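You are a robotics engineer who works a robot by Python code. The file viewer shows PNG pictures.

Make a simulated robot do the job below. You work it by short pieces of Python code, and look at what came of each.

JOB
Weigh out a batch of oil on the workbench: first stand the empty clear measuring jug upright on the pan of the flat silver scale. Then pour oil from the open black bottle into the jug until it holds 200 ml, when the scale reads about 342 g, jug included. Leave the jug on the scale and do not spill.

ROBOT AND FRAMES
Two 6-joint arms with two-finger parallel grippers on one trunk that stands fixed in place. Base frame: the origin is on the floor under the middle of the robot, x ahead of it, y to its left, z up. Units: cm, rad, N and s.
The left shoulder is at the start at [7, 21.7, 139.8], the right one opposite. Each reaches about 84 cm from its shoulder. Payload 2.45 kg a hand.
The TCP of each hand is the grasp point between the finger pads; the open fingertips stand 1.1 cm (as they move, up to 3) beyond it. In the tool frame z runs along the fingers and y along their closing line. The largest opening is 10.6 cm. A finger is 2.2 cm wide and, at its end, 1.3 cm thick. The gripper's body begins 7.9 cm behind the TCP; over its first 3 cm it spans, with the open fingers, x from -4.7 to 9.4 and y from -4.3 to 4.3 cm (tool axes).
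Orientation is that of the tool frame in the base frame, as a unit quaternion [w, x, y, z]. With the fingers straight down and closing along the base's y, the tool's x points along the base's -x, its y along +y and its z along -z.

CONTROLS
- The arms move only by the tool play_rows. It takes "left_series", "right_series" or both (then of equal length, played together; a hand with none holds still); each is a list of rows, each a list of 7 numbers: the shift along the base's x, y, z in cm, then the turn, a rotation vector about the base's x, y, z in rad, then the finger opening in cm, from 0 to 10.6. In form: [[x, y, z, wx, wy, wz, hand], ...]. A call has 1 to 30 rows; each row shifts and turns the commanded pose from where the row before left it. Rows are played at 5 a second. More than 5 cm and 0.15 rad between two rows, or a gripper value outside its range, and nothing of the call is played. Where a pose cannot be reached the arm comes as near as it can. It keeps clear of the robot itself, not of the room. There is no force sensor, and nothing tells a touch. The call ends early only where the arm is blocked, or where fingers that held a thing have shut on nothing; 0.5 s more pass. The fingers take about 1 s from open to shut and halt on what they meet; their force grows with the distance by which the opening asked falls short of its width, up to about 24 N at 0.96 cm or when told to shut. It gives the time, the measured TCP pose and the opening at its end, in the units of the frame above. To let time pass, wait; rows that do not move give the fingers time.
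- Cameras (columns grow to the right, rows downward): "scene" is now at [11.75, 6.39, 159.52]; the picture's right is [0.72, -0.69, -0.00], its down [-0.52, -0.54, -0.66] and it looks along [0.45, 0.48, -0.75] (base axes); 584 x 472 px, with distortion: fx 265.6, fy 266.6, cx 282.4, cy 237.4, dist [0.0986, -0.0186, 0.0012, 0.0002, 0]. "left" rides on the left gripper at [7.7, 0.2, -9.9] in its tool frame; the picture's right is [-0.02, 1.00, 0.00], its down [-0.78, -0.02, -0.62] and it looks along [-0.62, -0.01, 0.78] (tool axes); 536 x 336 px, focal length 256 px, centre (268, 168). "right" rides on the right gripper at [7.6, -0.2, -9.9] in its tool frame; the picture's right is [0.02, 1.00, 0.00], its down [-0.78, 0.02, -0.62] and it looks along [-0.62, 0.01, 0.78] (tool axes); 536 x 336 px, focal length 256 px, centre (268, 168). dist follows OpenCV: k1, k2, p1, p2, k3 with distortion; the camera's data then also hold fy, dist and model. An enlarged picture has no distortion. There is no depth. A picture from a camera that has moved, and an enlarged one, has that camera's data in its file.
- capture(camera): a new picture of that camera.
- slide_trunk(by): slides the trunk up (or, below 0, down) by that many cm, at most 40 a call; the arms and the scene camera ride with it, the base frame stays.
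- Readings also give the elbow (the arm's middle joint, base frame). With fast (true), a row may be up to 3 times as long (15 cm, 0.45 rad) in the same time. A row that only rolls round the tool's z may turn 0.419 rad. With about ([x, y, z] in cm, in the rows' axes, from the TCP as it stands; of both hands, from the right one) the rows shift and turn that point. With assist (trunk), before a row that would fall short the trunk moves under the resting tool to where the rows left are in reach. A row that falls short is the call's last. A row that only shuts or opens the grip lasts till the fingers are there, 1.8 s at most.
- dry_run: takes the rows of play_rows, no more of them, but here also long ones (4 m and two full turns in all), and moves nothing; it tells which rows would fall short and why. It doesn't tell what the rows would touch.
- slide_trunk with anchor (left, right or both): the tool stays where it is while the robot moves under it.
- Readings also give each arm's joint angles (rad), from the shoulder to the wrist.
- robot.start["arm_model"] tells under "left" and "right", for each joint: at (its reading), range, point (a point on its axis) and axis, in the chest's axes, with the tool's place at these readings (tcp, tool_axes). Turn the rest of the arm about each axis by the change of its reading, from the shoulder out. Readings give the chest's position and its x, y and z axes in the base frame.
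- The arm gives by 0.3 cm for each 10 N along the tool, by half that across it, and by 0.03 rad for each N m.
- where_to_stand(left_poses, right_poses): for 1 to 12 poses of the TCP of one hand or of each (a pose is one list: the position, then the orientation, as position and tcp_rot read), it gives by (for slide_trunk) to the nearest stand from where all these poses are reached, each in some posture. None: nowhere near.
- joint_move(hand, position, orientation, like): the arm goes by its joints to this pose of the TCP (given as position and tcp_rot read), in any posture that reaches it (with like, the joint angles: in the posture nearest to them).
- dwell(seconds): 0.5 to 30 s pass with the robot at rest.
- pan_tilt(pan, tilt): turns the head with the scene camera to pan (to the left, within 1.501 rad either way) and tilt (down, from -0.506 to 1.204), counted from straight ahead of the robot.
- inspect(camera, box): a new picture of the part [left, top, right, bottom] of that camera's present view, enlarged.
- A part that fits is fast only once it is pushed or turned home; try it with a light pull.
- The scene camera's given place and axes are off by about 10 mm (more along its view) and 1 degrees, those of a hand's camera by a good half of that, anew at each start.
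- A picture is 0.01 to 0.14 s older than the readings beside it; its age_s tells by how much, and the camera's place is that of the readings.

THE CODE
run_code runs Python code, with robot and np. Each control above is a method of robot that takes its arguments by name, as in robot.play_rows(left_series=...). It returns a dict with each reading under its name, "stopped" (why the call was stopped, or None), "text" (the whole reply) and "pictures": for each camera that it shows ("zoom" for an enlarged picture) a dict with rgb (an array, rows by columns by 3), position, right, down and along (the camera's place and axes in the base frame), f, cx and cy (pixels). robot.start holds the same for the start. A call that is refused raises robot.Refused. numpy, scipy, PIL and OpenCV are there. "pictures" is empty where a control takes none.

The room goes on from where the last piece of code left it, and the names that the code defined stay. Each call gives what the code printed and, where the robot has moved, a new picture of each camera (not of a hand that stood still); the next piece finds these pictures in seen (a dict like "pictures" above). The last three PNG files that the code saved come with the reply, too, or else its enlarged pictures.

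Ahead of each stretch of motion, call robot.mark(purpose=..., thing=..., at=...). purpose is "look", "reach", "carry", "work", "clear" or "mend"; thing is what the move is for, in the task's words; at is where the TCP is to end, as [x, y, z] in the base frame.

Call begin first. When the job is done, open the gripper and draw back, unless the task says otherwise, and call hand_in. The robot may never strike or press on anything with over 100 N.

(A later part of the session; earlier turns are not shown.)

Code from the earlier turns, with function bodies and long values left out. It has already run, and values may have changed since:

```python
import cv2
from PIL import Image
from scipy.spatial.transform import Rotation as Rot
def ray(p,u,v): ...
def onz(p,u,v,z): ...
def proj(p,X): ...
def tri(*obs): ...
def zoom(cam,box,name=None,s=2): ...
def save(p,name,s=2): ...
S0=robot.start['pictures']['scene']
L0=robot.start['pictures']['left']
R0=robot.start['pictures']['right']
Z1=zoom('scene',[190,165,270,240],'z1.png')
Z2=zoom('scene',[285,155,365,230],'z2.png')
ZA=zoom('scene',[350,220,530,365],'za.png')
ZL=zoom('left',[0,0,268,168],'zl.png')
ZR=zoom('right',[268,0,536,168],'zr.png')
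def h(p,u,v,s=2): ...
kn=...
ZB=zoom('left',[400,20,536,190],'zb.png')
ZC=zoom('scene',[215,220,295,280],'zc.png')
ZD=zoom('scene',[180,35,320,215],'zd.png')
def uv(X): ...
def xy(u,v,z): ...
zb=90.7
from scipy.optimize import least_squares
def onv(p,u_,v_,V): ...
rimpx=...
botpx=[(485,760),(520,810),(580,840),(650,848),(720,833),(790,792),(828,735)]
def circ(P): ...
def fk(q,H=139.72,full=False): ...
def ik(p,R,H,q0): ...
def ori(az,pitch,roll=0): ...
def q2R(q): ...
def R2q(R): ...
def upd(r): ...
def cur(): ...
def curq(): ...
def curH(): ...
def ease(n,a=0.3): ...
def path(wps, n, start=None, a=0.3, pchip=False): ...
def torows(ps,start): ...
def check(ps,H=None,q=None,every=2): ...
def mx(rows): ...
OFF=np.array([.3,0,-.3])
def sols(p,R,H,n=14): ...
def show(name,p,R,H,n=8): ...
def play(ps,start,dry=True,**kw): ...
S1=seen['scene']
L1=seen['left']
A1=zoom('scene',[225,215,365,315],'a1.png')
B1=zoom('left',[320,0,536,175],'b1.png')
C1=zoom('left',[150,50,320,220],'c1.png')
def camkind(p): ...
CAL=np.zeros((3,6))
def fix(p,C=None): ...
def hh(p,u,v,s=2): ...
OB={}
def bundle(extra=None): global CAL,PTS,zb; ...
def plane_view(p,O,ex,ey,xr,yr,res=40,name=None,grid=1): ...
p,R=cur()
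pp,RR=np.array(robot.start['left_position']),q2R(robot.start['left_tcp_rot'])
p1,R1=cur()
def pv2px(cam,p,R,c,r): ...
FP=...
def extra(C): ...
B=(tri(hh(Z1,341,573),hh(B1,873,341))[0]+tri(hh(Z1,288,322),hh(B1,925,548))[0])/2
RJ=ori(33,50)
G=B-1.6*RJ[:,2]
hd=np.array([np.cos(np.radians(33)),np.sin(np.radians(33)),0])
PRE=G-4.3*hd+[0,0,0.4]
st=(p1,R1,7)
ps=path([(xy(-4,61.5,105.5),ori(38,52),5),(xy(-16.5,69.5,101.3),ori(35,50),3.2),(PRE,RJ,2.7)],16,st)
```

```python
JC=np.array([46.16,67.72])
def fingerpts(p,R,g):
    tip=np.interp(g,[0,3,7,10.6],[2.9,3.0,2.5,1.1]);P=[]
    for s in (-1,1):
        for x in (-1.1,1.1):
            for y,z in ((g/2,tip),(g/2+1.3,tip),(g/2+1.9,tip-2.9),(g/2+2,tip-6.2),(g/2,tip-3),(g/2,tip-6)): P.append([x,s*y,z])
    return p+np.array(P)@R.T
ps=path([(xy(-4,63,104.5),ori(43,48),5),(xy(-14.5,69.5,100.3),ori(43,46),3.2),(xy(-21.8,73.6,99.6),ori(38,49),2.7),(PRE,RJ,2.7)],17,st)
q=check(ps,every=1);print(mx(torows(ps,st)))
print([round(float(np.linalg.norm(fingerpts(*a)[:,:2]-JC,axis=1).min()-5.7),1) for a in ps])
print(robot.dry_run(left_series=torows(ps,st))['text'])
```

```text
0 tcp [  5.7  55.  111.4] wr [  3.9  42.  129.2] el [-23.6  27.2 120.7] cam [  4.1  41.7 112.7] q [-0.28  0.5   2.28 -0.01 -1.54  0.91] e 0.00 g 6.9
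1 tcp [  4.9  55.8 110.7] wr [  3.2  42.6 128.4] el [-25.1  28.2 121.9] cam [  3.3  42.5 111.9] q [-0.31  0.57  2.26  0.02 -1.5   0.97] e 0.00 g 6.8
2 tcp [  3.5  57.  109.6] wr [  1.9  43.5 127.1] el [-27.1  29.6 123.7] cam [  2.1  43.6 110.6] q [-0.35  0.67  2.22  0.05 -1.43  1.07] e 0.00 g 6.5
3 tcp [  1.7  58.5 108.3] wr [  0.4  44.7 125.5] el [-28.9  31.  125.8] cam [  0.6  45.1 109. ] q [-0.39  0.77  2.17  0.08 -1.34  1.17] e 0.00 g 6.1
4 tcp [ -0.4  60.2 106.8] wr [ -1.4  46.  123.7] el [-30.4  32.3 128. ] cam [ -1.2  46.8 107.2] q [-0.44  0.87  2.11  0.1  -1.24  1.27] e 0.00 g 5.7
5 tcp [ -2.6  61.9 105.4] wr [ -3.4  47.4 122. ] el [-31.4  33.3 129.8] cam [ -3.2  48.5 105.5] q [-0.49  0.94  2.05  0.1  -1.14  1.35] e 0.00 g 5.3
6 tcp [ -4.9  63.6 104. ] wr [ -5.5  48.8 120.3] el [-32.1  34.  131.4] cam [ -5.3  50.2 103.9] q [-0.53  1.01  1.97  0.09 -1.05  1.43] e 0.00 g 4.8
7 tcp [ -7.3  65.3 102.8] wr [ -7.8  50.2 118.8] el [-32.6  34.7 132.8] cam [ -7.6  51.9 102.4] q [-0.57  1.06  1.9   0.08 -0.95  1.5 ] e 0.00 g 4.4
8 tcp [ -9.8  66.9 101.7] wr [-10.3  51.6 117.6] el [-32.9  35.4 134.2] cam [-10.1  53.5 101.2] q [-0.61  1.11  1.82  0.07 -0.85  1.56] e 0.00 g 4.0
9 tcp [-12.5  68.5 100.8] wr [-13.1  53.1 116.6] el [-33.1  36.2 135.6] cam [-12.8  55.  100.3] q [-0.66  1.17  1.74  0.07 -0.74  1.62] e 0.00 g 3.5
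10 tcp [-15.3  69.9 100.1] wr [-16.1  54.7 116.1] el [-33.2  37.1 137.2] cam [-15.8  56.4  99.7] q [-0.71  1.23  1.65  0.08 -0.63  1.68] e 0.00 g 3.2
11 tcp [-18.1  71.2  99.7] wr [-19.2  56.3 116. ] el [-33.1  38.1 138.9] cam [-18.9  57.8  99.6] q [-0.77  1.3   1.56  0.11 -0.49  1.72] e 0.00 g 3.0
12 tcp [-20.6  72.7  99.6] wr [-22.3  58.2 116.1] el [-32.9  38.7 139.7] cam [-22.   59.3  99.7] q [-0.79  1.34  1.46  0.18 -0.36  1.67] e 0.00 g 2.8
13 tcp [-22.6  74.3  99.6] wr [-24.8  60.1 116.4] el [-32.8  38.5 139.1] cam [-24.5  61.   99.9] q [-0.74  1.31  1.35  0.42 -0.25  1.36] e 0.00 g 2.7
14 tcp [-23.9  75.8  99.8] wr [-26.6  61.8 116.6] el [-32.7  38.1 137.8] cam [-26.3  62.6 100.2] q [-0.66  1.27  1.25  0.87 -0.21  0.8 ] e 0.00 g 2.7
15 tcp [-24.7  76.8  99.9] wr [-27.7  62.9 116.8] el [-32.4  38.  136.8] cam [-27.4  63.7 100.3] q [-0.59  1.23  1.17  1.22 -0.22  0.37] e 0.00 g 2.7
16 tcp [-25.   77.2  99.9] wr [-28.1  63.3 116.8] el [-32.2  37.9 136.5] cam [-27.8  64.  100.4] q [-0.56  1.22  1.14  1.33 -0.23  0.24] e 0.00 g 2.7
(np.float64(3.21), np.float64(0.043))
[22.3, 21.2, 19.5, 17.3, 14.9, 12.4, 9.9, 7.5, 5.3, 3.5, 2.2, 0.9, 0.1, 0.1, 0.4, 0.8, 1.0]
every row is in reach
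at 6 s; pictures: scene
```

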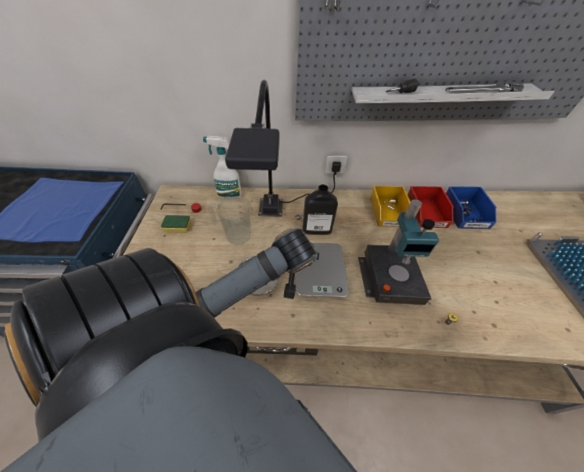

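```python
from scipy.special import comb
def bez(C,t):
    n=len(C)-1;t=np.asarray(t)[:,None];k=np.arange(n+1)[None];return (comb(n,k)*t**k*(1-t)**(n-k))@C
qa,_=ik(p1-OFF,R1,curH(),curq())
PRE=G-4.5*hd+[0,0,-0.3]+0.5*RJ[:,1]
qb,e=ik(PRE-OFF,RJ,curH(),q);print(qb,e)
T=np.linspace(0,1,31);DC=np.array([38.4,46.7])
campts=np.array([[9.4,0,-8.5],[11,0,-12],[9.4,2,-8.5],[9.4,-2,-8.5]])
def gop(t): return np.interp(t,[0,.6,1],[7,2.7,2.7])
def cost(x):
    C=np.vstack([qa,x.reshape(-1,6),qb]);Q=bez(C,T);res=[];P=[];V=[]
    for t,qq in zip(T,Q):
        p,R=fk(qq,curH());p=p+OFF;F=fingerpts(p,R,gop(t));A=np.vstack([F,p+campts@R.T]);P.append(p);V.append(Rot.from_matrix(R@RJ.T).as_rotvec())
        need=min(2.0,1.3+0.25*np.linalg.norm(p-PRE))
        dd=np.linalg.norm(A[:,:2]-DC,axis=1)
        res+=[10*max(0,need-(np.linalg.norm(F[:,:2]-JC,axis=1).min()-5.7)),60*max(0,qq[1]-1.3),8*max(0,(np.interp(dd,[9,13],[98,94])-A[:,2]).max()),40*max(0,qq[4]+0.2)]
    P=np.array(P);V=np.array(V)
    return np.r_[res,(np.diff(P,axis=0)*.6).ravel(),(np.diff(V,axis=0)*35).ravel(),(np.diff(Q,axis=0)*4).ravel()]
s=least_squares(cost,np.linspace(qa,qb,6)[1:-1].ravel(),max_nfev=40)
C=np.vstack([qa,s.x.reshape(-1,6),qb]);tt=ease(18,0.35)
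ps=[(fk(qq,curH())[0]+OFF,fk(qq,curH())[1],gop(t)) for t,qq in zip(tt,bez(C,tt))]
ps=[(p,Rot.from_matrix(R).as_matrix(),g) for p,R,g in ps]
q=check(ps,every=1);print(mx(torows(ps,st)))
print([round(float(np.linalg.norm(fingerpts(*a)[:,:2]-JC,axis=1).min()-5.7),1) for a in ps])
print([np.degrees(Rot.from_matrix(R@RJ.T).as_rotvec()).round() for p,R,g in ps[::2]])
print(robot.dry_run(left_series=torows(ps,st))['text'])
```

```text
[-0.529  1.187  1.11   1.386 -0.236  0.129] 4.656359786091661e-14
0 tcp [  5.7  55.  111.3] wr [  3.9  42.  129.1] el [-23.6  27.1 120.7] cam [  4.   41.7 112.7] q [-0.28  0.5   2.28 -0.01 -1.54  0.91] e 0.00 g 6.9
1 tcp [  5.   55.6 110.3] wr [  3.1  42.6 128.1] el [-25.1  28.  121.8] cam [  3.2  42.3 111.6] q [-0.31  0.56  2.25  0.02 -1.49  0.96] e 0.00 g 6.7
2 tcp [  4.   56.8 108.9] wr [  2.2  43.8 126.7] el [-26.5  29.2 123.1] cam [  2.2  43.6 110.2] q [-0.33  0.64  2.2   0.07 -1.41  1.01] e 0.00 g 6.4
3 tcp [  3.   58.6 107.3] wr [  1.1  45.7 125.1] el [-27.5  30.5 124.4] cam [  1.1  45.4 108.6] q [-0.34  0.71  2.13  0.12 -1.33  1.04] e 0.00 g 6.0
4 tcp [  1.8  60.9 105.7] wr [ -0.2  47.9 123.5] el [-28.2  31.8 125.6] cam [ -0.2  47.6 107.1] q [-0.34  0.77  2.04  0.17 -1.23  1.05] e 0.00 g 5.5
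5 tcp [  0.1  63.2 104.3] wr [ -2.   50.3 122.1] el [-28.9  33.  127. ] cam [ -2.   50.  105.7] q [-0.35  0.84  1.95  0.23 -1.13  1.05] e 0.00 g 5.0
6 tcp [ -2.2  65.3 103.1] wr [ -4.2  52.5 121. ] el [-29.8  34.3 128.8] cam [ -4.3  52.1 104.6] q [-0.37  0.92  1.87  0.3  -1.03  1.06] e 0.00 g 4.5
7 tcp [ -4.9  67.  102.2] wr [ -6.8  54.2 120.2] el [-30.9  35.4 131. ] cam [ -7.1  53.8 103.7] q [-0.42  1.01  1.8   0.36 -0.93  1.08] e 0.00 g 4.0
8 tcp [ -7.8  68.3 101.5] wr [ -9.7  55.6 119.4] el [-31.7  36.5 133.5] cam [-10.   55.1 103. ] q [-0.48  1.11  1.74  0.42 -0.81  1.12] e 0.00 g 3.4
9 tcp [-10.6  69.1 100.7] wr [-12.6  56.6 118.7] el [-32.3  37.4 135.8] cam [-12.9  56.  102.3] q [-0.56  1.19  1.68  0.47 -0.69  1.16] e 0.00 g 2.9
10 tcp [-13.3  69.7  99.7] wr [-15.6  57.3 117.8] el [-32.6  38.  137.4] cam [-15.8  56.6 101.4] q [-0.64  1.25  1.61  0.51 -0.57  1.18] e 0.00 g 2.7
11 tcp [-16.2  70.1  98.6] wr [-18.8  57.8 116.7] el [-32.8  38.1 138.3] cam [-18.8  57.  100.3] q [-0.7   1.28  1.53  0.55 -0.44  1.17] e 0.00 g 2.7
12 tcp [-19.2  70.7  97.6] wr [-22.1  58.4 115.7] el [-33.   37.8 138.2] cam [-22.   57.7  99.3] q [-0.72  1.27  1.44  0.63 -0.33  1.07] e 0.00 g 2.7
13 tcp [-22.1  71.8  97.1] wr [-25.   59.  114.9] el [-33.2  37.3 137.4] cam [-24.9  58.7  98.4] q [-0.71  1.24  1.34  0.75 -0.25  0.9 ] e 0.00 g 2.7
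14 tcp [-24.3  73.3  97.2] wr [-27.1  60.1 114.6] el [-33.   37.  136.5] cam [-27.1  60.2  98.2] q [-0.66  1.21  1.25  0.94 -0.21  0.66] e 0.00 g 2.7
15 tcp [-25.4  75.1  97.9] wr [-28.2  61.5 115. ] el [-32.6  37.1 135.8] cam [-28.1  61.9  98.6] q [-0.6   1.19  1.17  1.15 -0.21  0.4 ] e 0.00 g 2.7
16 tcp [-25.6  76.5  98.8] wr [-28.6  62.7 115.8] el [-32.2  37.4 135.6] cam [-28.4  63.4  99.3] q [-0.55  1.19  1.13  1.32 -0.23  0.2 ] e 0.00 g 2.7
17 tcp [-25.5  77.1  99.2] wr [-28.6  63.2 116.1] el [-32.1  37.6 135.5] cam [-28.3  63.9  99.7] q [-0.53  1.19  1.11  1.39 -0.24  0.13] e 0.00 g 2.7
(np.float64(3.33), np.float64(0.029))
[22.3, 21.4, 19.9, 18.0, 15.6, 12.9, 10.0, 7.2, 4.7, 2.9, 2.1, 2.1, 2.1, 2.0, 2.1, 2.1, 1.7, 1.5]
[array([-2.,  3.,  5.]), array([-2.,  3.,  4.]), array([-2.,  3.,  3.]), array([-2.,  4.,  3.]), array([-1.,  5.,  2.]), array([-2.,  5.,  1.]), array([-3.,  4., -0.]), array([-1.,  2.,  0.]), array([0., 0., 0.])]
every row is in reach
at 6 s; pictures: scene
```

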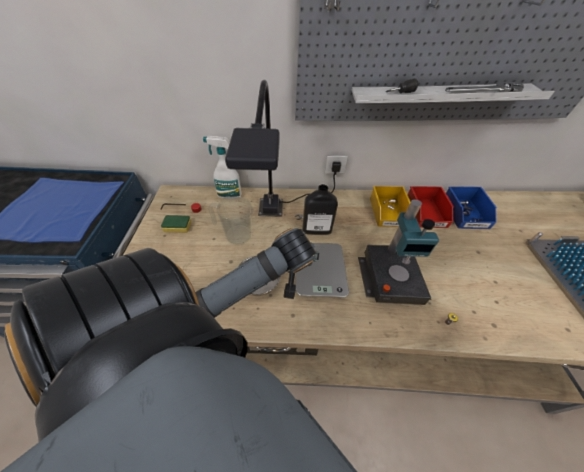

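```python
U=xy(1,0,0);V=xy(0,1,0)
A2=zoom('scene',[120,180,370,350]);A2['_k']=0
_=plane_view(fix(A2),np.array([0,0,90.]),U,V,(-50,35),(35,105),12,'top.png',grid=5)
```

```text
at 6 s; pictures: top.png
```

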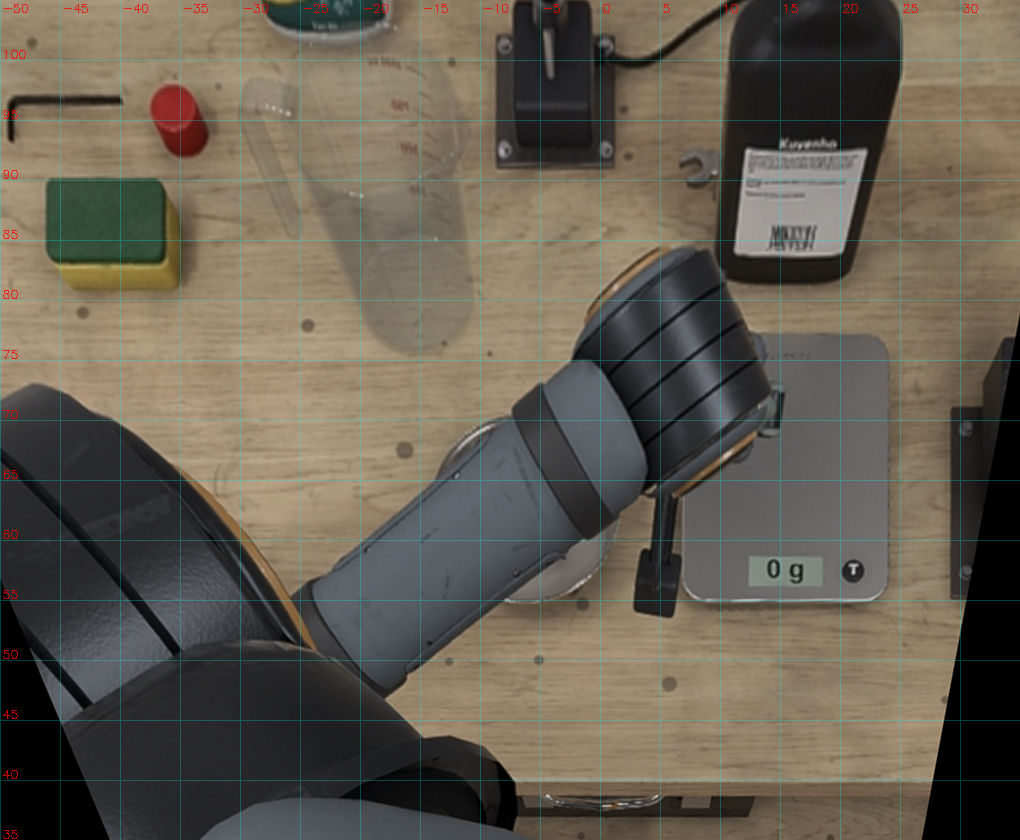

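```python
tend=tt[15]+0.01
t2=ease(19,0.35)*tend
ps=[(fk(qq,curH())[0]+OFF+[0,0,0.4*np.clip((t-0.6)/0.2,0,1)],Rot.from_matrix(fk(qq,curH())[1]).as_matrix(),gop(t)) for t,qq in zip(t2,bez(C,t2))]
r=play(ps,st)
CMD=ps[-1]
```

```text
stopped None t 10.6 pos [35.32 71.56 98.45] err [-0.05  0.06 -0.1 ] rot err [0.    0.003 0.007] grip 2.8 q [-0.614  1.213  1.178  1.134 -0.206  0.443]
at 11 s; pictures: scene, left
```

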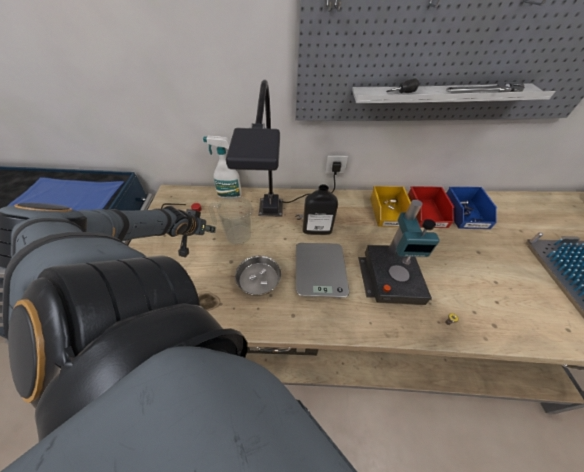

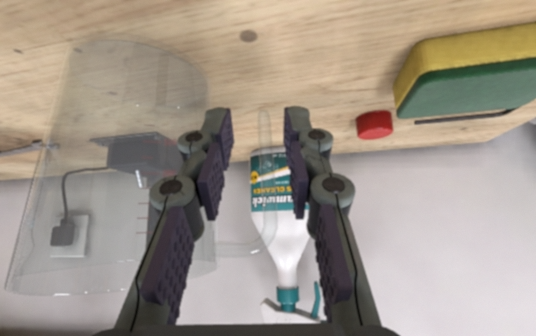

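```python
S2=seen['scene'];L2=seen['left'];S2['_k']=0;L2['_k']=1
def zoom(cam,box,name=None,s=2):
    p=robot.inspect(camera=cam,box=[int(round(b)) for b in box])['pictures']['zoom'];p['_k']={'scene':0,'left':1,'right':2}[cam]
    if name: save(p,name,s)
    return p
def overlay(p,polys,name,s=2,dots=()):
    im=cv2.resize(np.asarray(p['rgb']).astype(np.uint8),None,fx=s,fy=s,interpolation=cv2.INTER_CUBIC);q=fix(p)
    for P in polys:
        for x in (proj(q,P)+.5)*s-.5: cv2.circle(im,tuple(int(round(a)) for a in np.clip(x,-1e4,1e4)),1,(0,255,0),-1)
    for P in dots:
        for x in (proj(q,P)+.5)*s-.5: cv2.circle(im,tuple(int(round(a)) for a in np.clip(x,-1e4,1e4)),3,(255,0,0),-1)
    Image.fromarray(im).save(name)
def ring(c,r,z,n=40): a=np.linspace(0,2*np.pi,n,endpoint=False);return np.c_[c[0]+r*np.cos(a),c[1]+r*np.sin(a),np.full(n,z)]
B2=zoom('left',[170,90,360,280])
overlay(B2,[ring(JC,5.02,90),ring(JC,5.86,104.2),np.linspace([41.244,75.171,93.92],[41.487,75.17,102.69],10)],'b2.png')
A3=zoom('scene',[280,178,365,302],'a3.png')
A4=zoom('scene',[180,185,265,255])
overlay(A4,[ring(JC,5.02,90),ring(JC,5.86,104.2),np.linspace([41.244,75.171,93.92],[41.487,75.17,102.69],10),fingerpts(*cur(),2.8)],'a4.png')
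```

```text
at 11 s; pictures: b2.png, a3.png, a4.png
```

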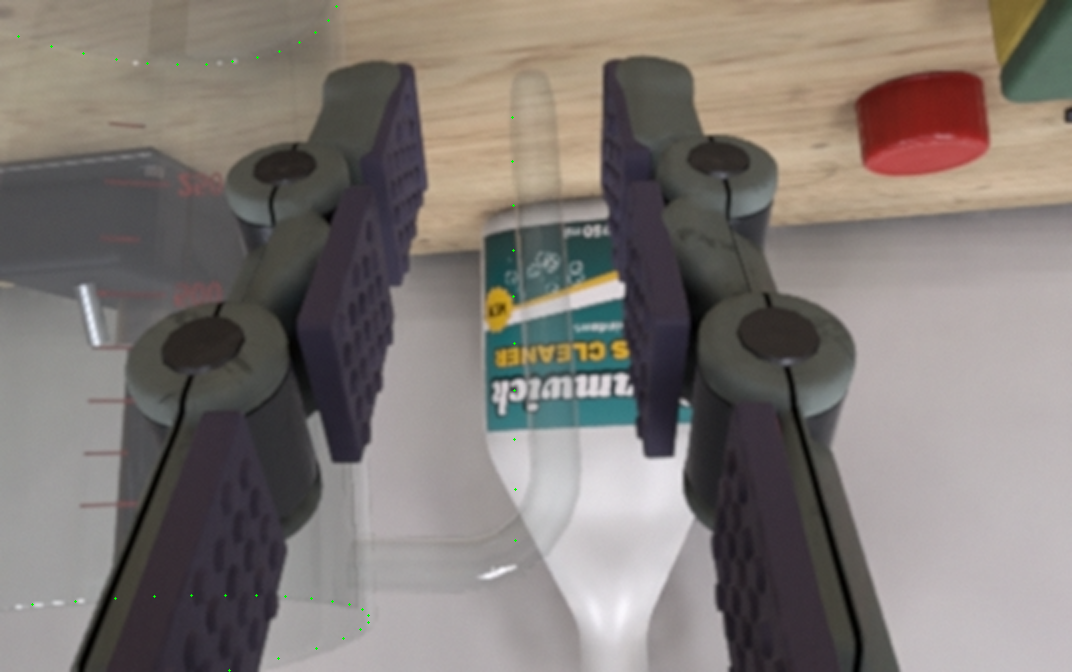

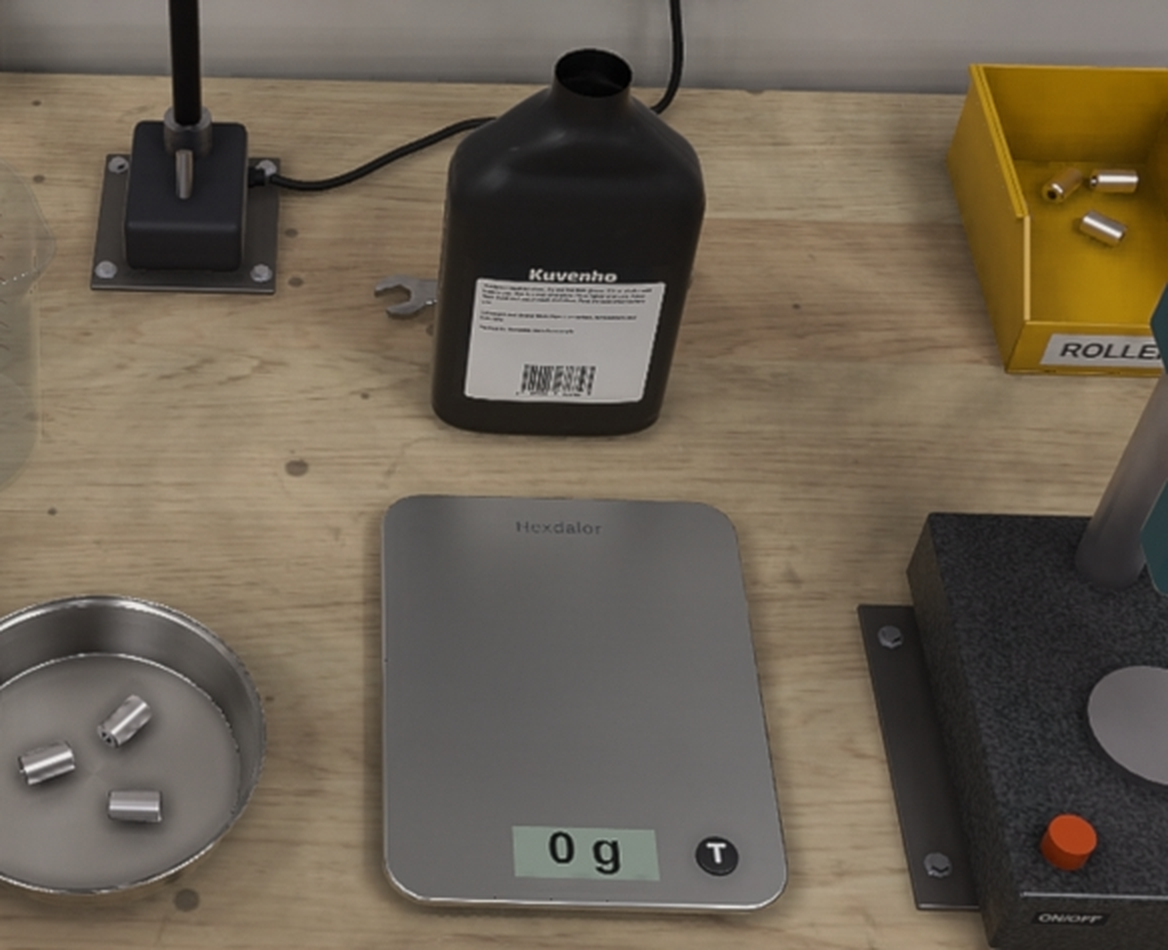

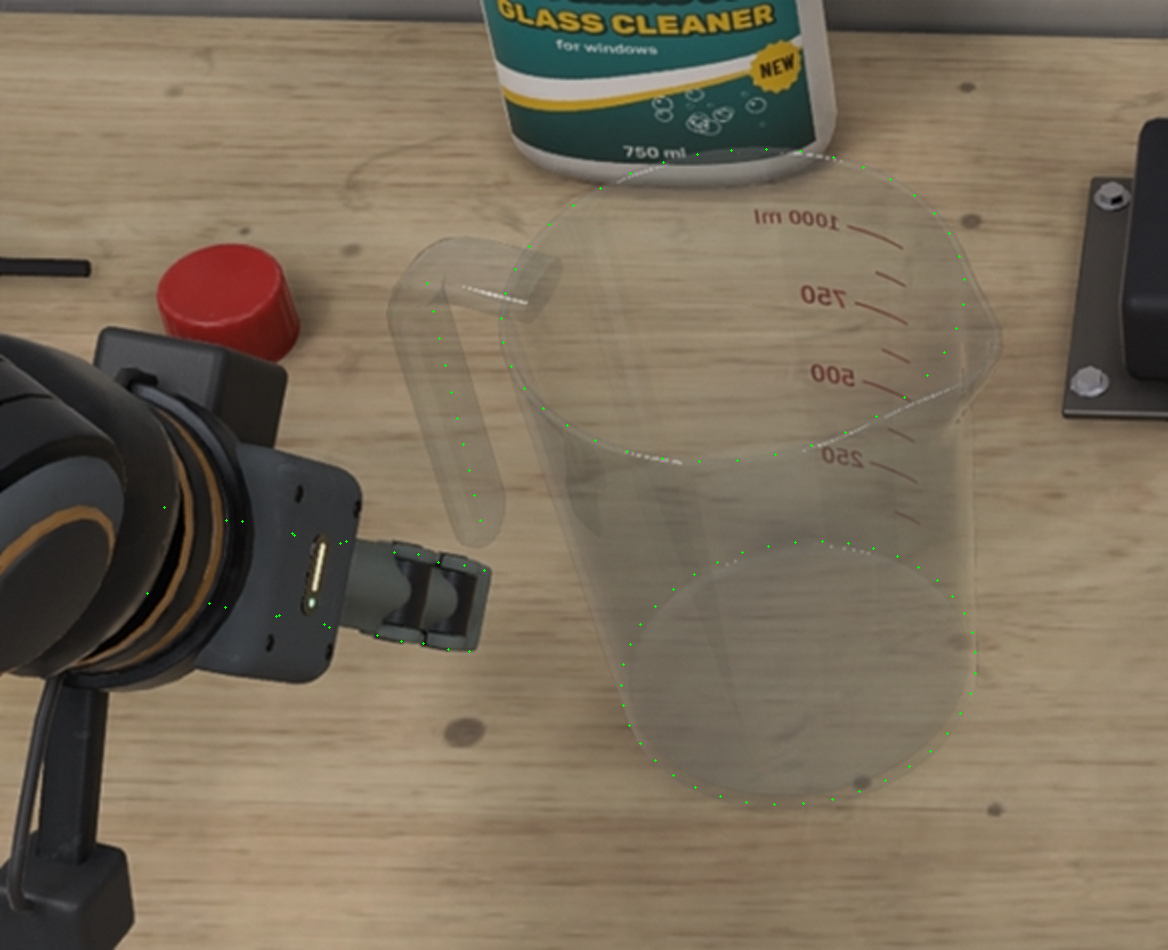

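```python
def line_ray(pA,a1,a2,pB,b):
    o,d1=ray(*hh(pA,*a1));_,d2=ray(*hh(pA,*a2));n=np.cross(d1,d2);o2,d=ray(*hh(pB,*b));return o2+d*((o-o2)@n)/(d@n)
for b in [(532,70),(535,140),(541,240),(548,340),(554,430),(556,470)]: 
    X=line_ray(A4,(481,520),(421,335),B2,b);print(b,X,np.linalg.norm(X[:2]-JC),np.degrees(np.arctan2(*(X[:2]-JC)[::-1])))
def onplane(p,u,v,O,n): o,d=ray(p,u,v);return o+d*((O-o)@n)/(d@n)
O=np.r_[JC,0]
for b in [(524,340),(573,340),(367,500),(343,100),(430,538),(430,588)]:
    X=onplane(*hh(B2,*b),O,hd);print(b,np.linalg.norm(X[:2]-JC),X[2])
print('spout',onz(*hh(A4,1002,340),104.2)[:2]-JC)
print('logo r',uv(tri(hh(A3,601,528),hh(ZB,617,68),hh(C1,417,76))[0]),'H',uv(tri(hh(A3,517,526),hh(C1,524,67))[0]))
for z in (91.6,92.0,92.4): print('scale',z,[uv(onz(*hh(A3,*a),z))[:2].round(2) for a in [(382,600),(580,499),(752,620),(580,903)]],[uv(onz(*hh(C1,*a),z))[:2].round(2) for a in [(697,20),(480,101),(200,30)]],[uv(onz(*hh(ZB,*a),z))[:2].round(2) for a in [(640,120),(340,115)]])
```

```text
(532, 70) [41.655 75.978 92.466] 9.406665341677103 118.61305035708268
(535, 140) [41.571 75.953 94.183] 9.425351712427412 119.13744714087794
(541, 240) [41.481 75.978 96.498] 9.49194991643927 119.53603674279034
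(548, 340) [41.409 76.037 98.686] 9.578267530629654 119.73416994580671
(554, 430) [ 41.344  76.077 100.563] 9.645684285752445 119.95201543539567
(556, 470) [ 41.307  76.073 101.369] 9.659959946826087 120.15606341648599
(524, 340) 9.068451208659805 98.75051476065337
(573, 340) 10.071477808914509 98.7791977747225
(367, 500) 5.898119749454574 101.84255822108642
(343, 100) 5.26268026195169 93.38796055777256
(430, 538) 7.139630257445277 102.60015767289794
(430, 588) 7.138500828818098 103.531462569355
spout [ 4.003 -5.864]
logo r [17.122 73.809 91.847] H [13.169 73.868 91.84 ]
scale 91.6 [array([ 6.8 , 69.43]), array([16.36, 75.8 ]), array([23.74, 68.82]), array([14.84, 54.09])] [array([ 6.75, 72.77]), array([15.43, 75.89]), array([23.56, 70.54])] [array([17.21, 75.86]), array([23.5 , 69.08])]
scale 92.0 [array([ 6.78, 69.12]), array([16.29, 75.46]), array([23.63, 68.52]), array([14.77, 53.87])] [array([ 6.7 , 72.28]), array([15.23, 75.35]), array([23.23, 70.08])] [array([17.3 , 75.62]), array([23.52, 68.93])]
scale 92.4 [array([ 6.76, 68.82]), array([16.22, 75.13]), array([23.52, 68.22]), array([14.71, 53.65])] [array([ 6.65, 71.79]), array([15.04, 74.81]), array([22.89, 69.63])] [array([17.39, 75.38]), array([23.53, 68.77])]
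at 11 s; pictures: none, as the robot has not moved
```

```python
B=np.array([41.40,76.02,98.3]);RJ=ori(31,50);G=B-1.1*RJ[:,2];hd=np.array([np.cos(np.radians(31)),np.sin(np.radians(31)),0])
robot.mark(purpose='reach',thing='clear measuring jug',at=G.round(1).tolist())
st=(*cur(),2.7)
ps=path([(G-3.4*hd+[0,0,-0.3],RJ,2.7),(G,RJ,2.7)],8,st,a=0.4)
check(ps,every=1)
r=play(ps,st)
```

```text
0 tcp [-25.6  75.9  98.5] wr [-28.4  62.2 115.6] el [-32.5  37.4 136. ] cam [-28.3  62.7  99.2] q [-0.58  1.2   1.15  1.23 -0.22  0.32] e 0.00 g 2.7
1 tcp [-25.6  76.6  98.6] wr [-28.6  62.9 115.6] el [-32.1  37.3 135.2] cam [-28.5  63.5  99.2] q [-0.52  1.17  1.11  1.36 -0.24  0.13] e 0.00 g 2.7
2 tcp [-25.6  77.7  98.7] wr [-28.9  64.  115.7] el [-31.4  37.4 134. ] cam [-28.7  64.6  99.2] q [-0.44  1.14  1.04  1.49 -0.28 -0.08] e 0.00 g 2.7
3 tcp [-25.5  78.9  98.8] wr [-29.1  65.2 115.7] el [-30.4  37.8 132.9] cam [-28.7  65.8  99.3] q [-0.34  1.1   0.97  1.55 -0.34 -0.23] e 0.00 g 2.7
4 tcp [-25.3  80.1  98.9] wr [-28.9  66.3 115.8] el [-29.2  38.3 131.9] cam [-28.6  67.1  99.4] q [-0.24  1.07  0.89  1.56 -0.39 -0.32] e 0.00 g 2.7
5 tcp [-25.   81.2  99. ] wr [-28.6  67.5 115.9] el [-27.9  38.9 131.1] cam [-28.3  68.2  99.5] q [-0.14  1.03  0.82  1.53 -0.43 -0.38] e 0.00 g 2.7
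6 tcp [-24.7  82.   99.1] wr [-28.3  68.3 116. ] el [-26.8  39.5 130.7] cam [-28.   69.   99.6] q [-0.06  1.01  0.76  1.5  -0.46 -0.42] e 0.00 g 2.7
7 tcp [-24.7  82.3  99.1] wr [-28.2  68.6 116.1] el [-26.4  39.7 130.5] cam [-27.9  69.3  99.6] q [-0.03  1.    0.74  1.49 -0.47 -0.44] e 0.00 g 2.7
stopped None t 12.7 pos [40.79 75.91 99.13] err [-0.    0.25 -0.01] rot err [ 0.002 -0.003  0.   ] grip 2.8 q [-0.042  1.005  0.75   1.503 -0.463 -0.44 ]
at 13 s; pictures: scene, left
```

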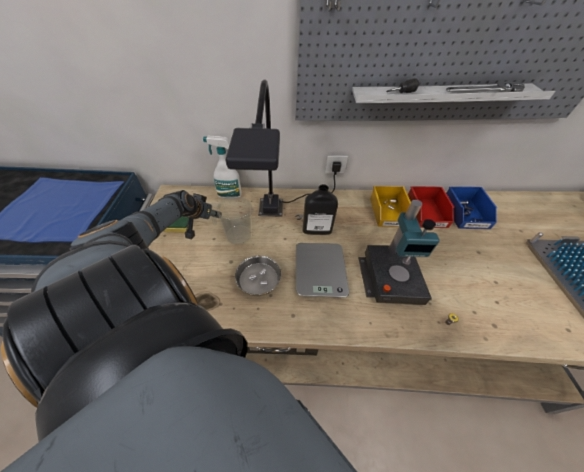

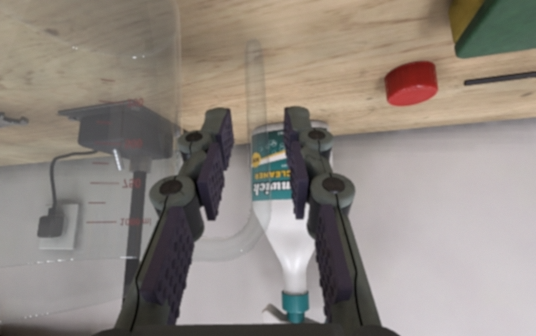

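```python
r=upd(robot.play_rows(left_series=[[0,0,0,0,0,0,1.6],[0,0,0,0,0,0,0.0]]))
print(r['stopped'],r['left_gripper_width'],cur()[0])
A5=zoom('scene',[180,185,265,255])
overlay(A5,[ring(JC,5.02,90),ring(JC,5.86,104.2)],'a5.png')
```

```text
None 0.96 [40.81 75.78 99.29]
at 14 s; pictures: scene, left, a5.png
```

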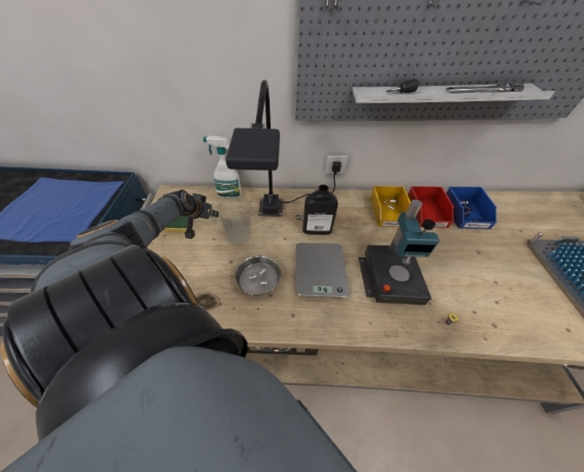

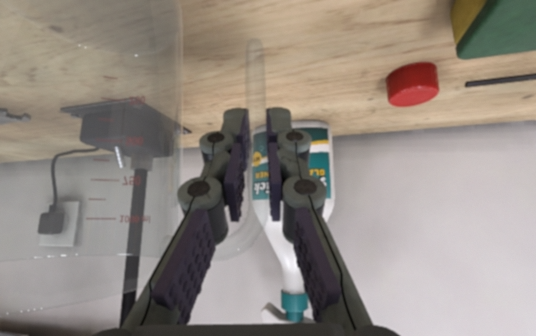

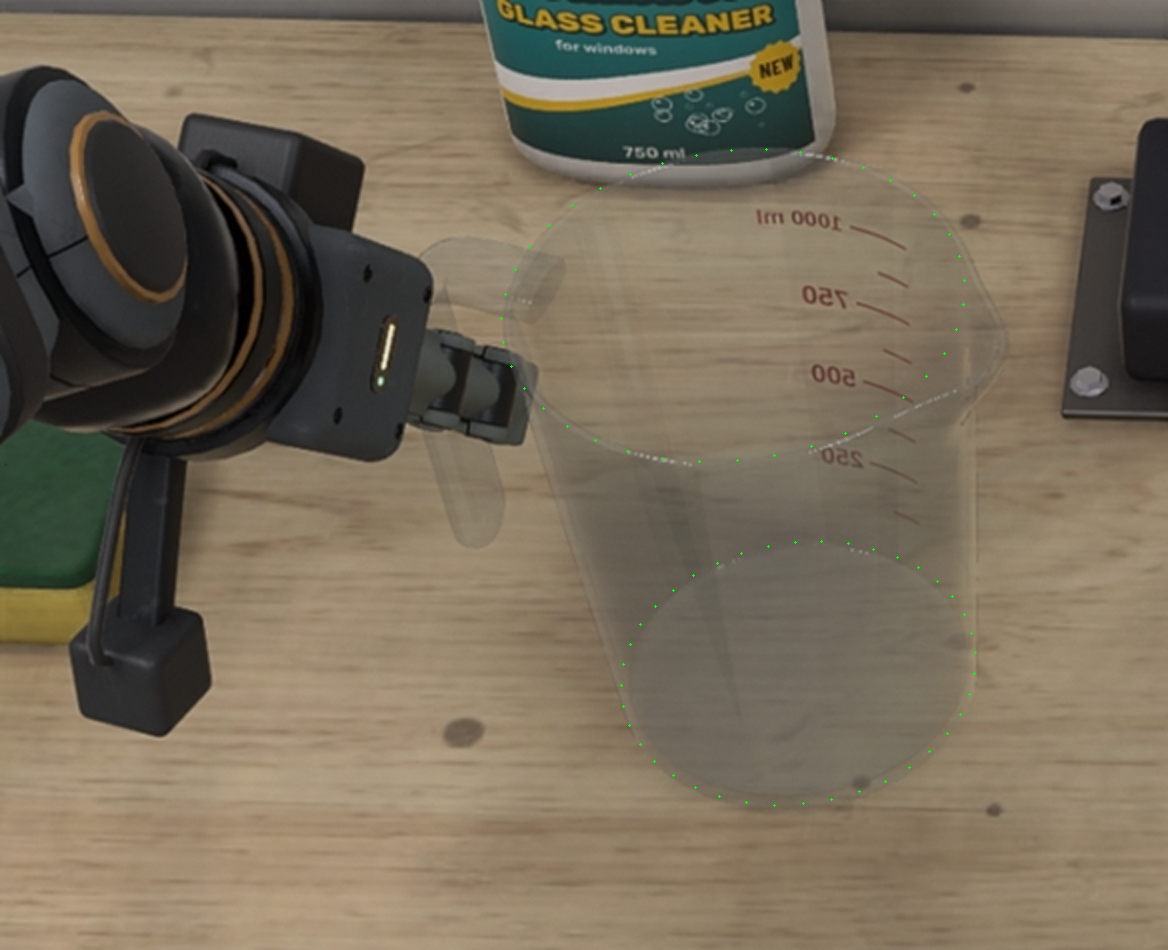

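```python
pg,Rg=cur();JOFF=np.r_[JC,90.0]-pg;JT=xy(15.2,66.0,91.85);PL=JT-JOFF;print(PL,uv(PL))
robot.mark(purpose='carry',thing='clear measuring jug',at=PL.round(1).tolist())
st=(pg,Rg,0.0);a=uv(pg);b=uv(PL)
ps=path([(xy(a[0]+1.5,a[1]-0.1,a[2]+3),Rg,0),(xy(a[0]+9,a[1]-2.7,a[2]+6.3),Rg,0),(xy(b[0]-8,b[1]+4.5,a[2]+6.5),Rg,0),(xy(b[0]-1.2,b[1]+0.7,b[2]+2.8),Rg,0),(PL+[0,0,0.9],Rg,0)],20,st,a=0.35)
check(ps);print(mx(torows(ps,st)))
r=play(ps,st)
if r:
    A6=zoom('scene',[270,205,370,305]);c=cur()[0]+JOFF
    overlay(A6,[ring(c,5.02,c[2]),ring(c,5.86,c[2]+14.2)],'a6.png')
    L6=robot.capture(camera='left')['pictures']['left'];L6['_k']=1
    overlay(L6,[ring(c,5.02,c[2]),ring(c,5.86,c[2]+14.2)],'l6.png')
```

```text
[ 52.067  43.981 101.14 ] [  5.718  67.916 101.14 ]
0 tcp [-24.6  82.4  99.6] wr [-28.4  68.7 116.4] el [-26.6  39.7 130.8] cam [-27.9  69.4 100. ] q [-0.04  1.01  0.75  1.52 -0.48 -0.45] e 0.00 g 0.0
2 tcp [-23.7  82.4 101.6] wr [-27.5  68.7 118.4] el [-28.3  39.5 132.3] cam [-27.   69.4 102. ] q [-0.14  1.08  0.88  1.47 -0.47 -0.26] e 0.00 g 0.0
4 tcp [-21.   81.8 104.1] wr [-24.8  68.  121. ] el [-30.3  39.5 135.2] cam [-24.3  68.7 104.5] q [-0.3   1.19  1.09  1.33 -0.43  0.08] e 0.00 g 0.0
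6 tcp [-16.4  80.  105.5] wr [-20.2  66.3 122.4] el [-31.1  39.8 137.5] cam [-19.7  67.  105.9] q [-0.41  1.28  1.3   1.05 -0.43  0.52] e 0.00 g 0.0
8 tcp [-11.8  77.8 106. ] wr [-15.6  64.1 122.8] el [-31.1  39.8 137.5] cam [-15.1  64.8 106.4] q [-0.42  1.27  1.46  0.79 -0.53  0.81] e 0.00 g 0.0
10 tcp [ -7.5  75.5 106. ] wr [-11.3  61.7 122.9] el [-30.7  38.9 135.1] cam [-10.8  62.4 106.4] q [-0.36  1.19  1.58  0.62 -0.67  0.9 ] e 0.00 g 0.0
12 tcp [ -3.1  72.9 105.8] wr [ -6.9  59.2 122.7] el [-29.3  37.4 131.1] cam [ -6.4  59.8 106.3] q [-0.27  1.03  1.68  0.48 -0.83  0.9 ] e 0.00 g 0.0
14 tcp [  1.4  70.3 105.5] wr [ -2.4  56.6 122.4] el [-26.4  35.3 126.4] cam [ -1.8  57.3 106. ] q [-0.18  0.83  1.74  0.33 -0.98  0.84] e 0.00 g 0.0
16 tcp [  4.5  68.7 104. ] wr [  0.7  54.9 120.9] el [-23.2  33.2 122.9] cam [  1.2  55.6 104.4] q [-0.12  0.66  1.74  0.2  -1.03  0.77] e 0.00 g 0.0
18 tcp [  5.6  68.  102.3] wr [  1.8  54.3 119.2] el [-21.5  31.9 121.4] cam [  2.3  55.  102.7] q [-0.1   0.57  1.7   0.13 -1.01  0.74] e 0.00 g 0.0
19 tcp [  5.7  67.9 102. ] wr [  1.9  54.2 118.9] el [-21.3  31.8 121.3] cam [  2.4  54.9 102.5] q [-0.1   0.56  1.69  0.12 -1.01  0.74] e 0.00 g 0.0
(np.float64(2.69), np.float64(0.0))
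stopped None t 19.2 pos [ 51.92  44.   102.03] err [-0.15  0.02 -0.01] rot err [0.008 0.006 0.004] grip 0.96 q [-0.105  0.557  1.702  0.106 -1.018  0.738]
at 19 s; pictures: scene, left, a6.png, l6.png
```

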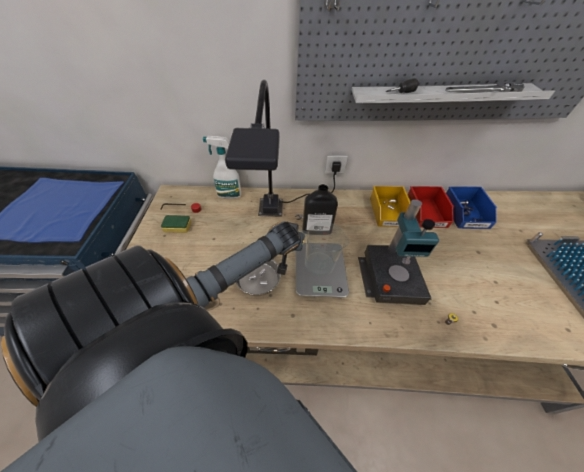

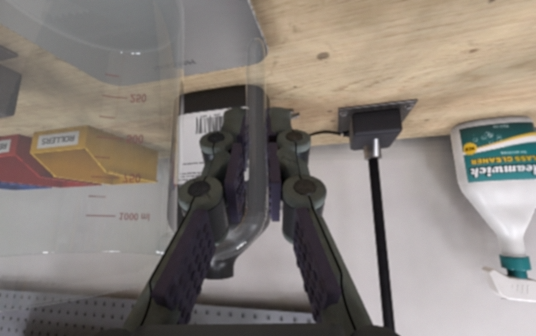

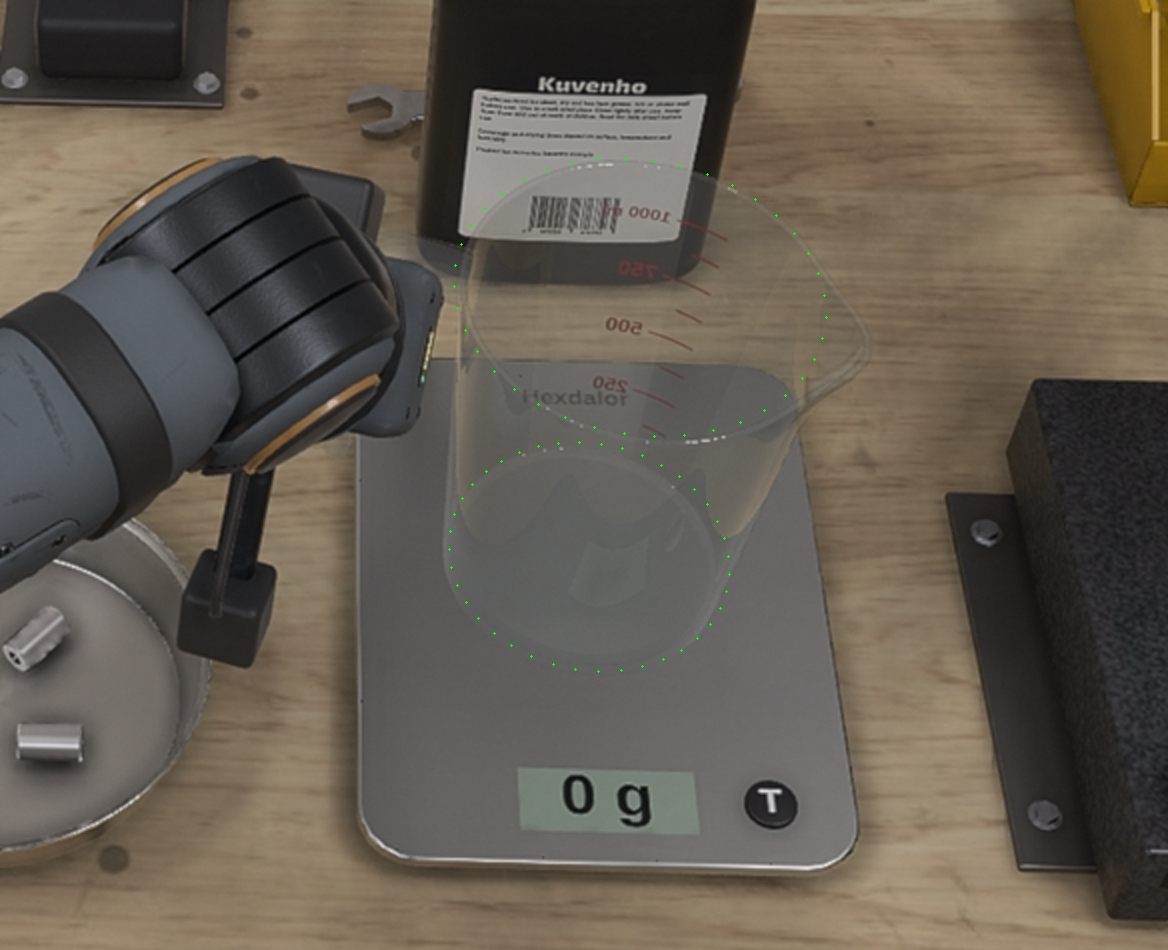

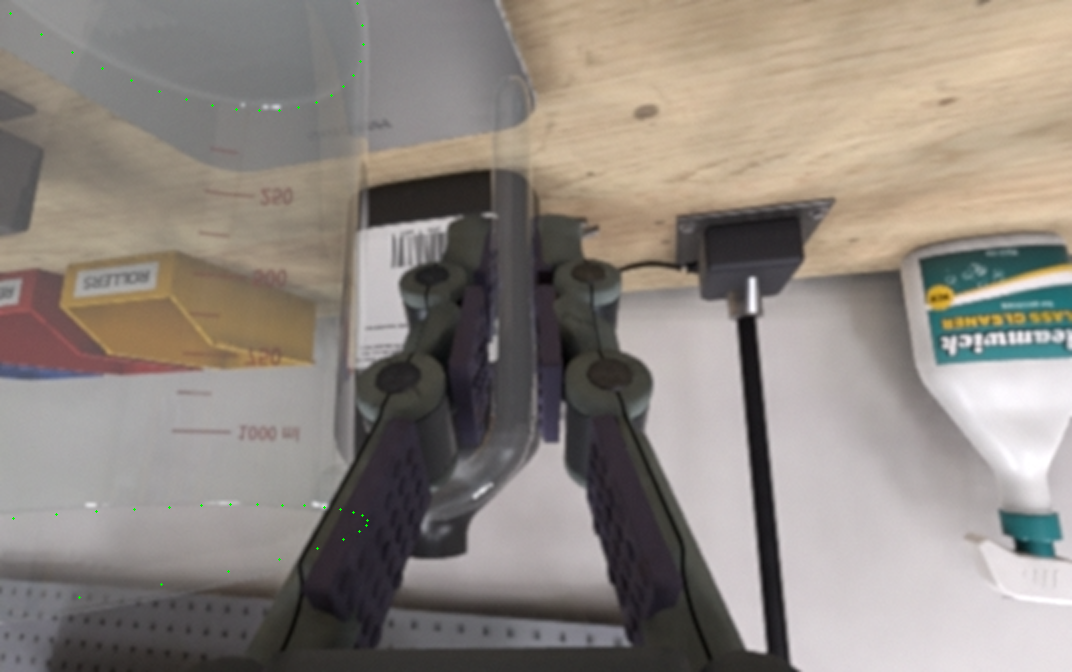

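```python
r=upd(robot.play_rows(left_series=[[0,0,-d,0,0,0,0] for d in (0.3,0.3,0.15,0.07)]))
print(r['stopped'],r['left_gripper_width'],cur()[0])
A6=zoom('scene',[270,205,370,305],'a6.png',1.3)
```

```text
None 0.96 [ 52.11  43.91 101.33]
at 20 s; pictures: scene, left, a6.png
```

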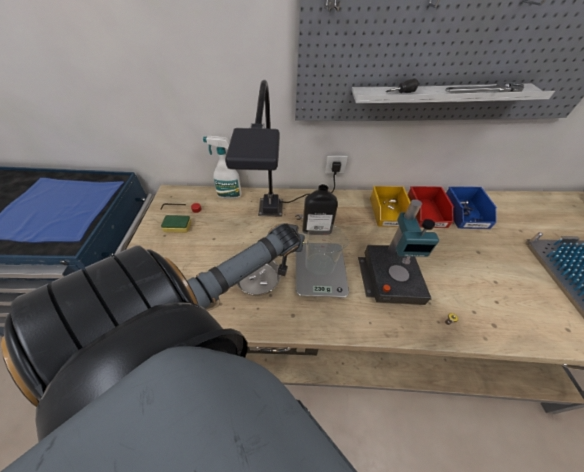

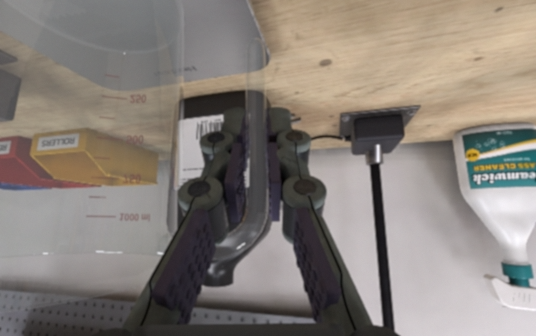

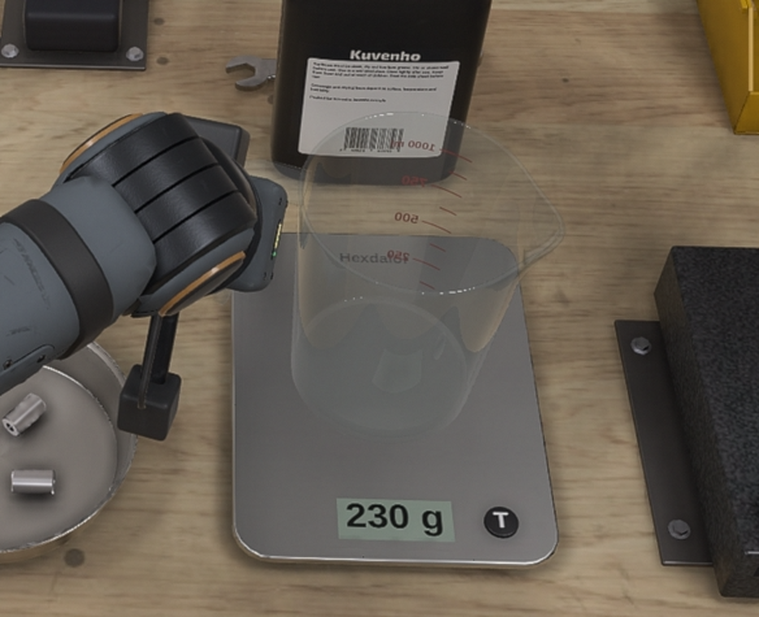

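```python
for n in ('TL','TR','BL','BR'): print(n,uv(PTS[n]))
print('barcode', [uv(tri(hh(Z2,*a),hh(C1,*b),hh(ZB,*c))[0]) for a,b,c in [((470,722),(559,251),(910,189)),((593,725),(481,257),(783,274))]])
NK=tri(hh(Z2,592,186),hh(C1,533,632),hh(A3,594,72))[0];print('neck',NK,uv(NK))
print('neck r',np.linalg.norm(onz(*hh(Z2,523,184),NK[2])-onz(*hh(Z2,661,190),NK[2]))/2)
vb=uv(NK)[1]
for a in [(410,180),(394,470),(400,500),(440,548),(483,590),(493,610),(493,632),(573,632),(574,600),(590,580),(630,548),(668,503),(675,460),(663,165)]:
    print(a,onv(*hh(C1,*a),vb)-[uv(NK)[0],vb,90])
def sup(a,b,n,z,N=48):
    t=np.linspace(0,2*np.pi,N,endpoint=False);return np.c_[a*np.sign(np.cos(t))*np.abs(np.cos(t))**(2/n),b*np.sign(np.sin(t))*np.abs(np.sin(t))**(2/n),np.full(N,z)]
BOT=np.vstack([sup(5.6,2.9,4,0),sup(5.95,3.2,4,0.8),sup(5.95,3.2,4,7),sup(5.95,3.2,4,14.3),sup(5.4,3.0,3.5,15.8),sup(3.8,2.4,2.8,17.3),sup(1.75,1.75,2,19.3),sup(1.68,1.68,2,20.87)])
BB=np.array([NK[0],NK[1],90.]);BYAW=-45.3;RB=Rot.from_euler('z',BYAW,degrees=True).as_matrix()
W=BB+BOT@RB.T
overlay(A3,[W],'o1.png');overlay(C1,[W],'o2.png');overlay(ZB,[W],'o3.png')
```

```text
TL [ 10.785  80.977 101.106]
TR [ 19.533  81.086 101.023]
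BL [10.851 81.225 92.916]
BR [19.549 81.076 93.033]
barcode [array([13.576, 80.885, 95.469]), array([16.985, 80.955, 95.386])]
neck [ 70.124  48.584 110.866] [ 15.231  83.939 110.866]
neck r 1.70149129389572
(410, 180) [ 6.339  0.    -0.421]
(394, 470) [ 6.301  0.    13.713]
(400, 500) [ 5.952  0.    15.067]
(440, 548) [ 4.061  0.    17.239]
(483, 590) [ 2.121  0.    19.085]
(493, 610) [ 1.666  0.    19.927]
(493, 632) [ 1.638  0.    20.826]
(573, 632) [-1.712  0.    20.926]
(574, 600) [-1.741  0.    19.632]
(590, 580) [-2.403  0.    18.836]
(630, 548) [-4.071  0.    17.578]
(668, 503) [-5.674  0.    15.761]
(675, 460) [-5.997  0.    13.937]
(663, 165) [-5.689  0.     0.027]
at 20 s; pictures: o1.png, o2.png, o3.png
```

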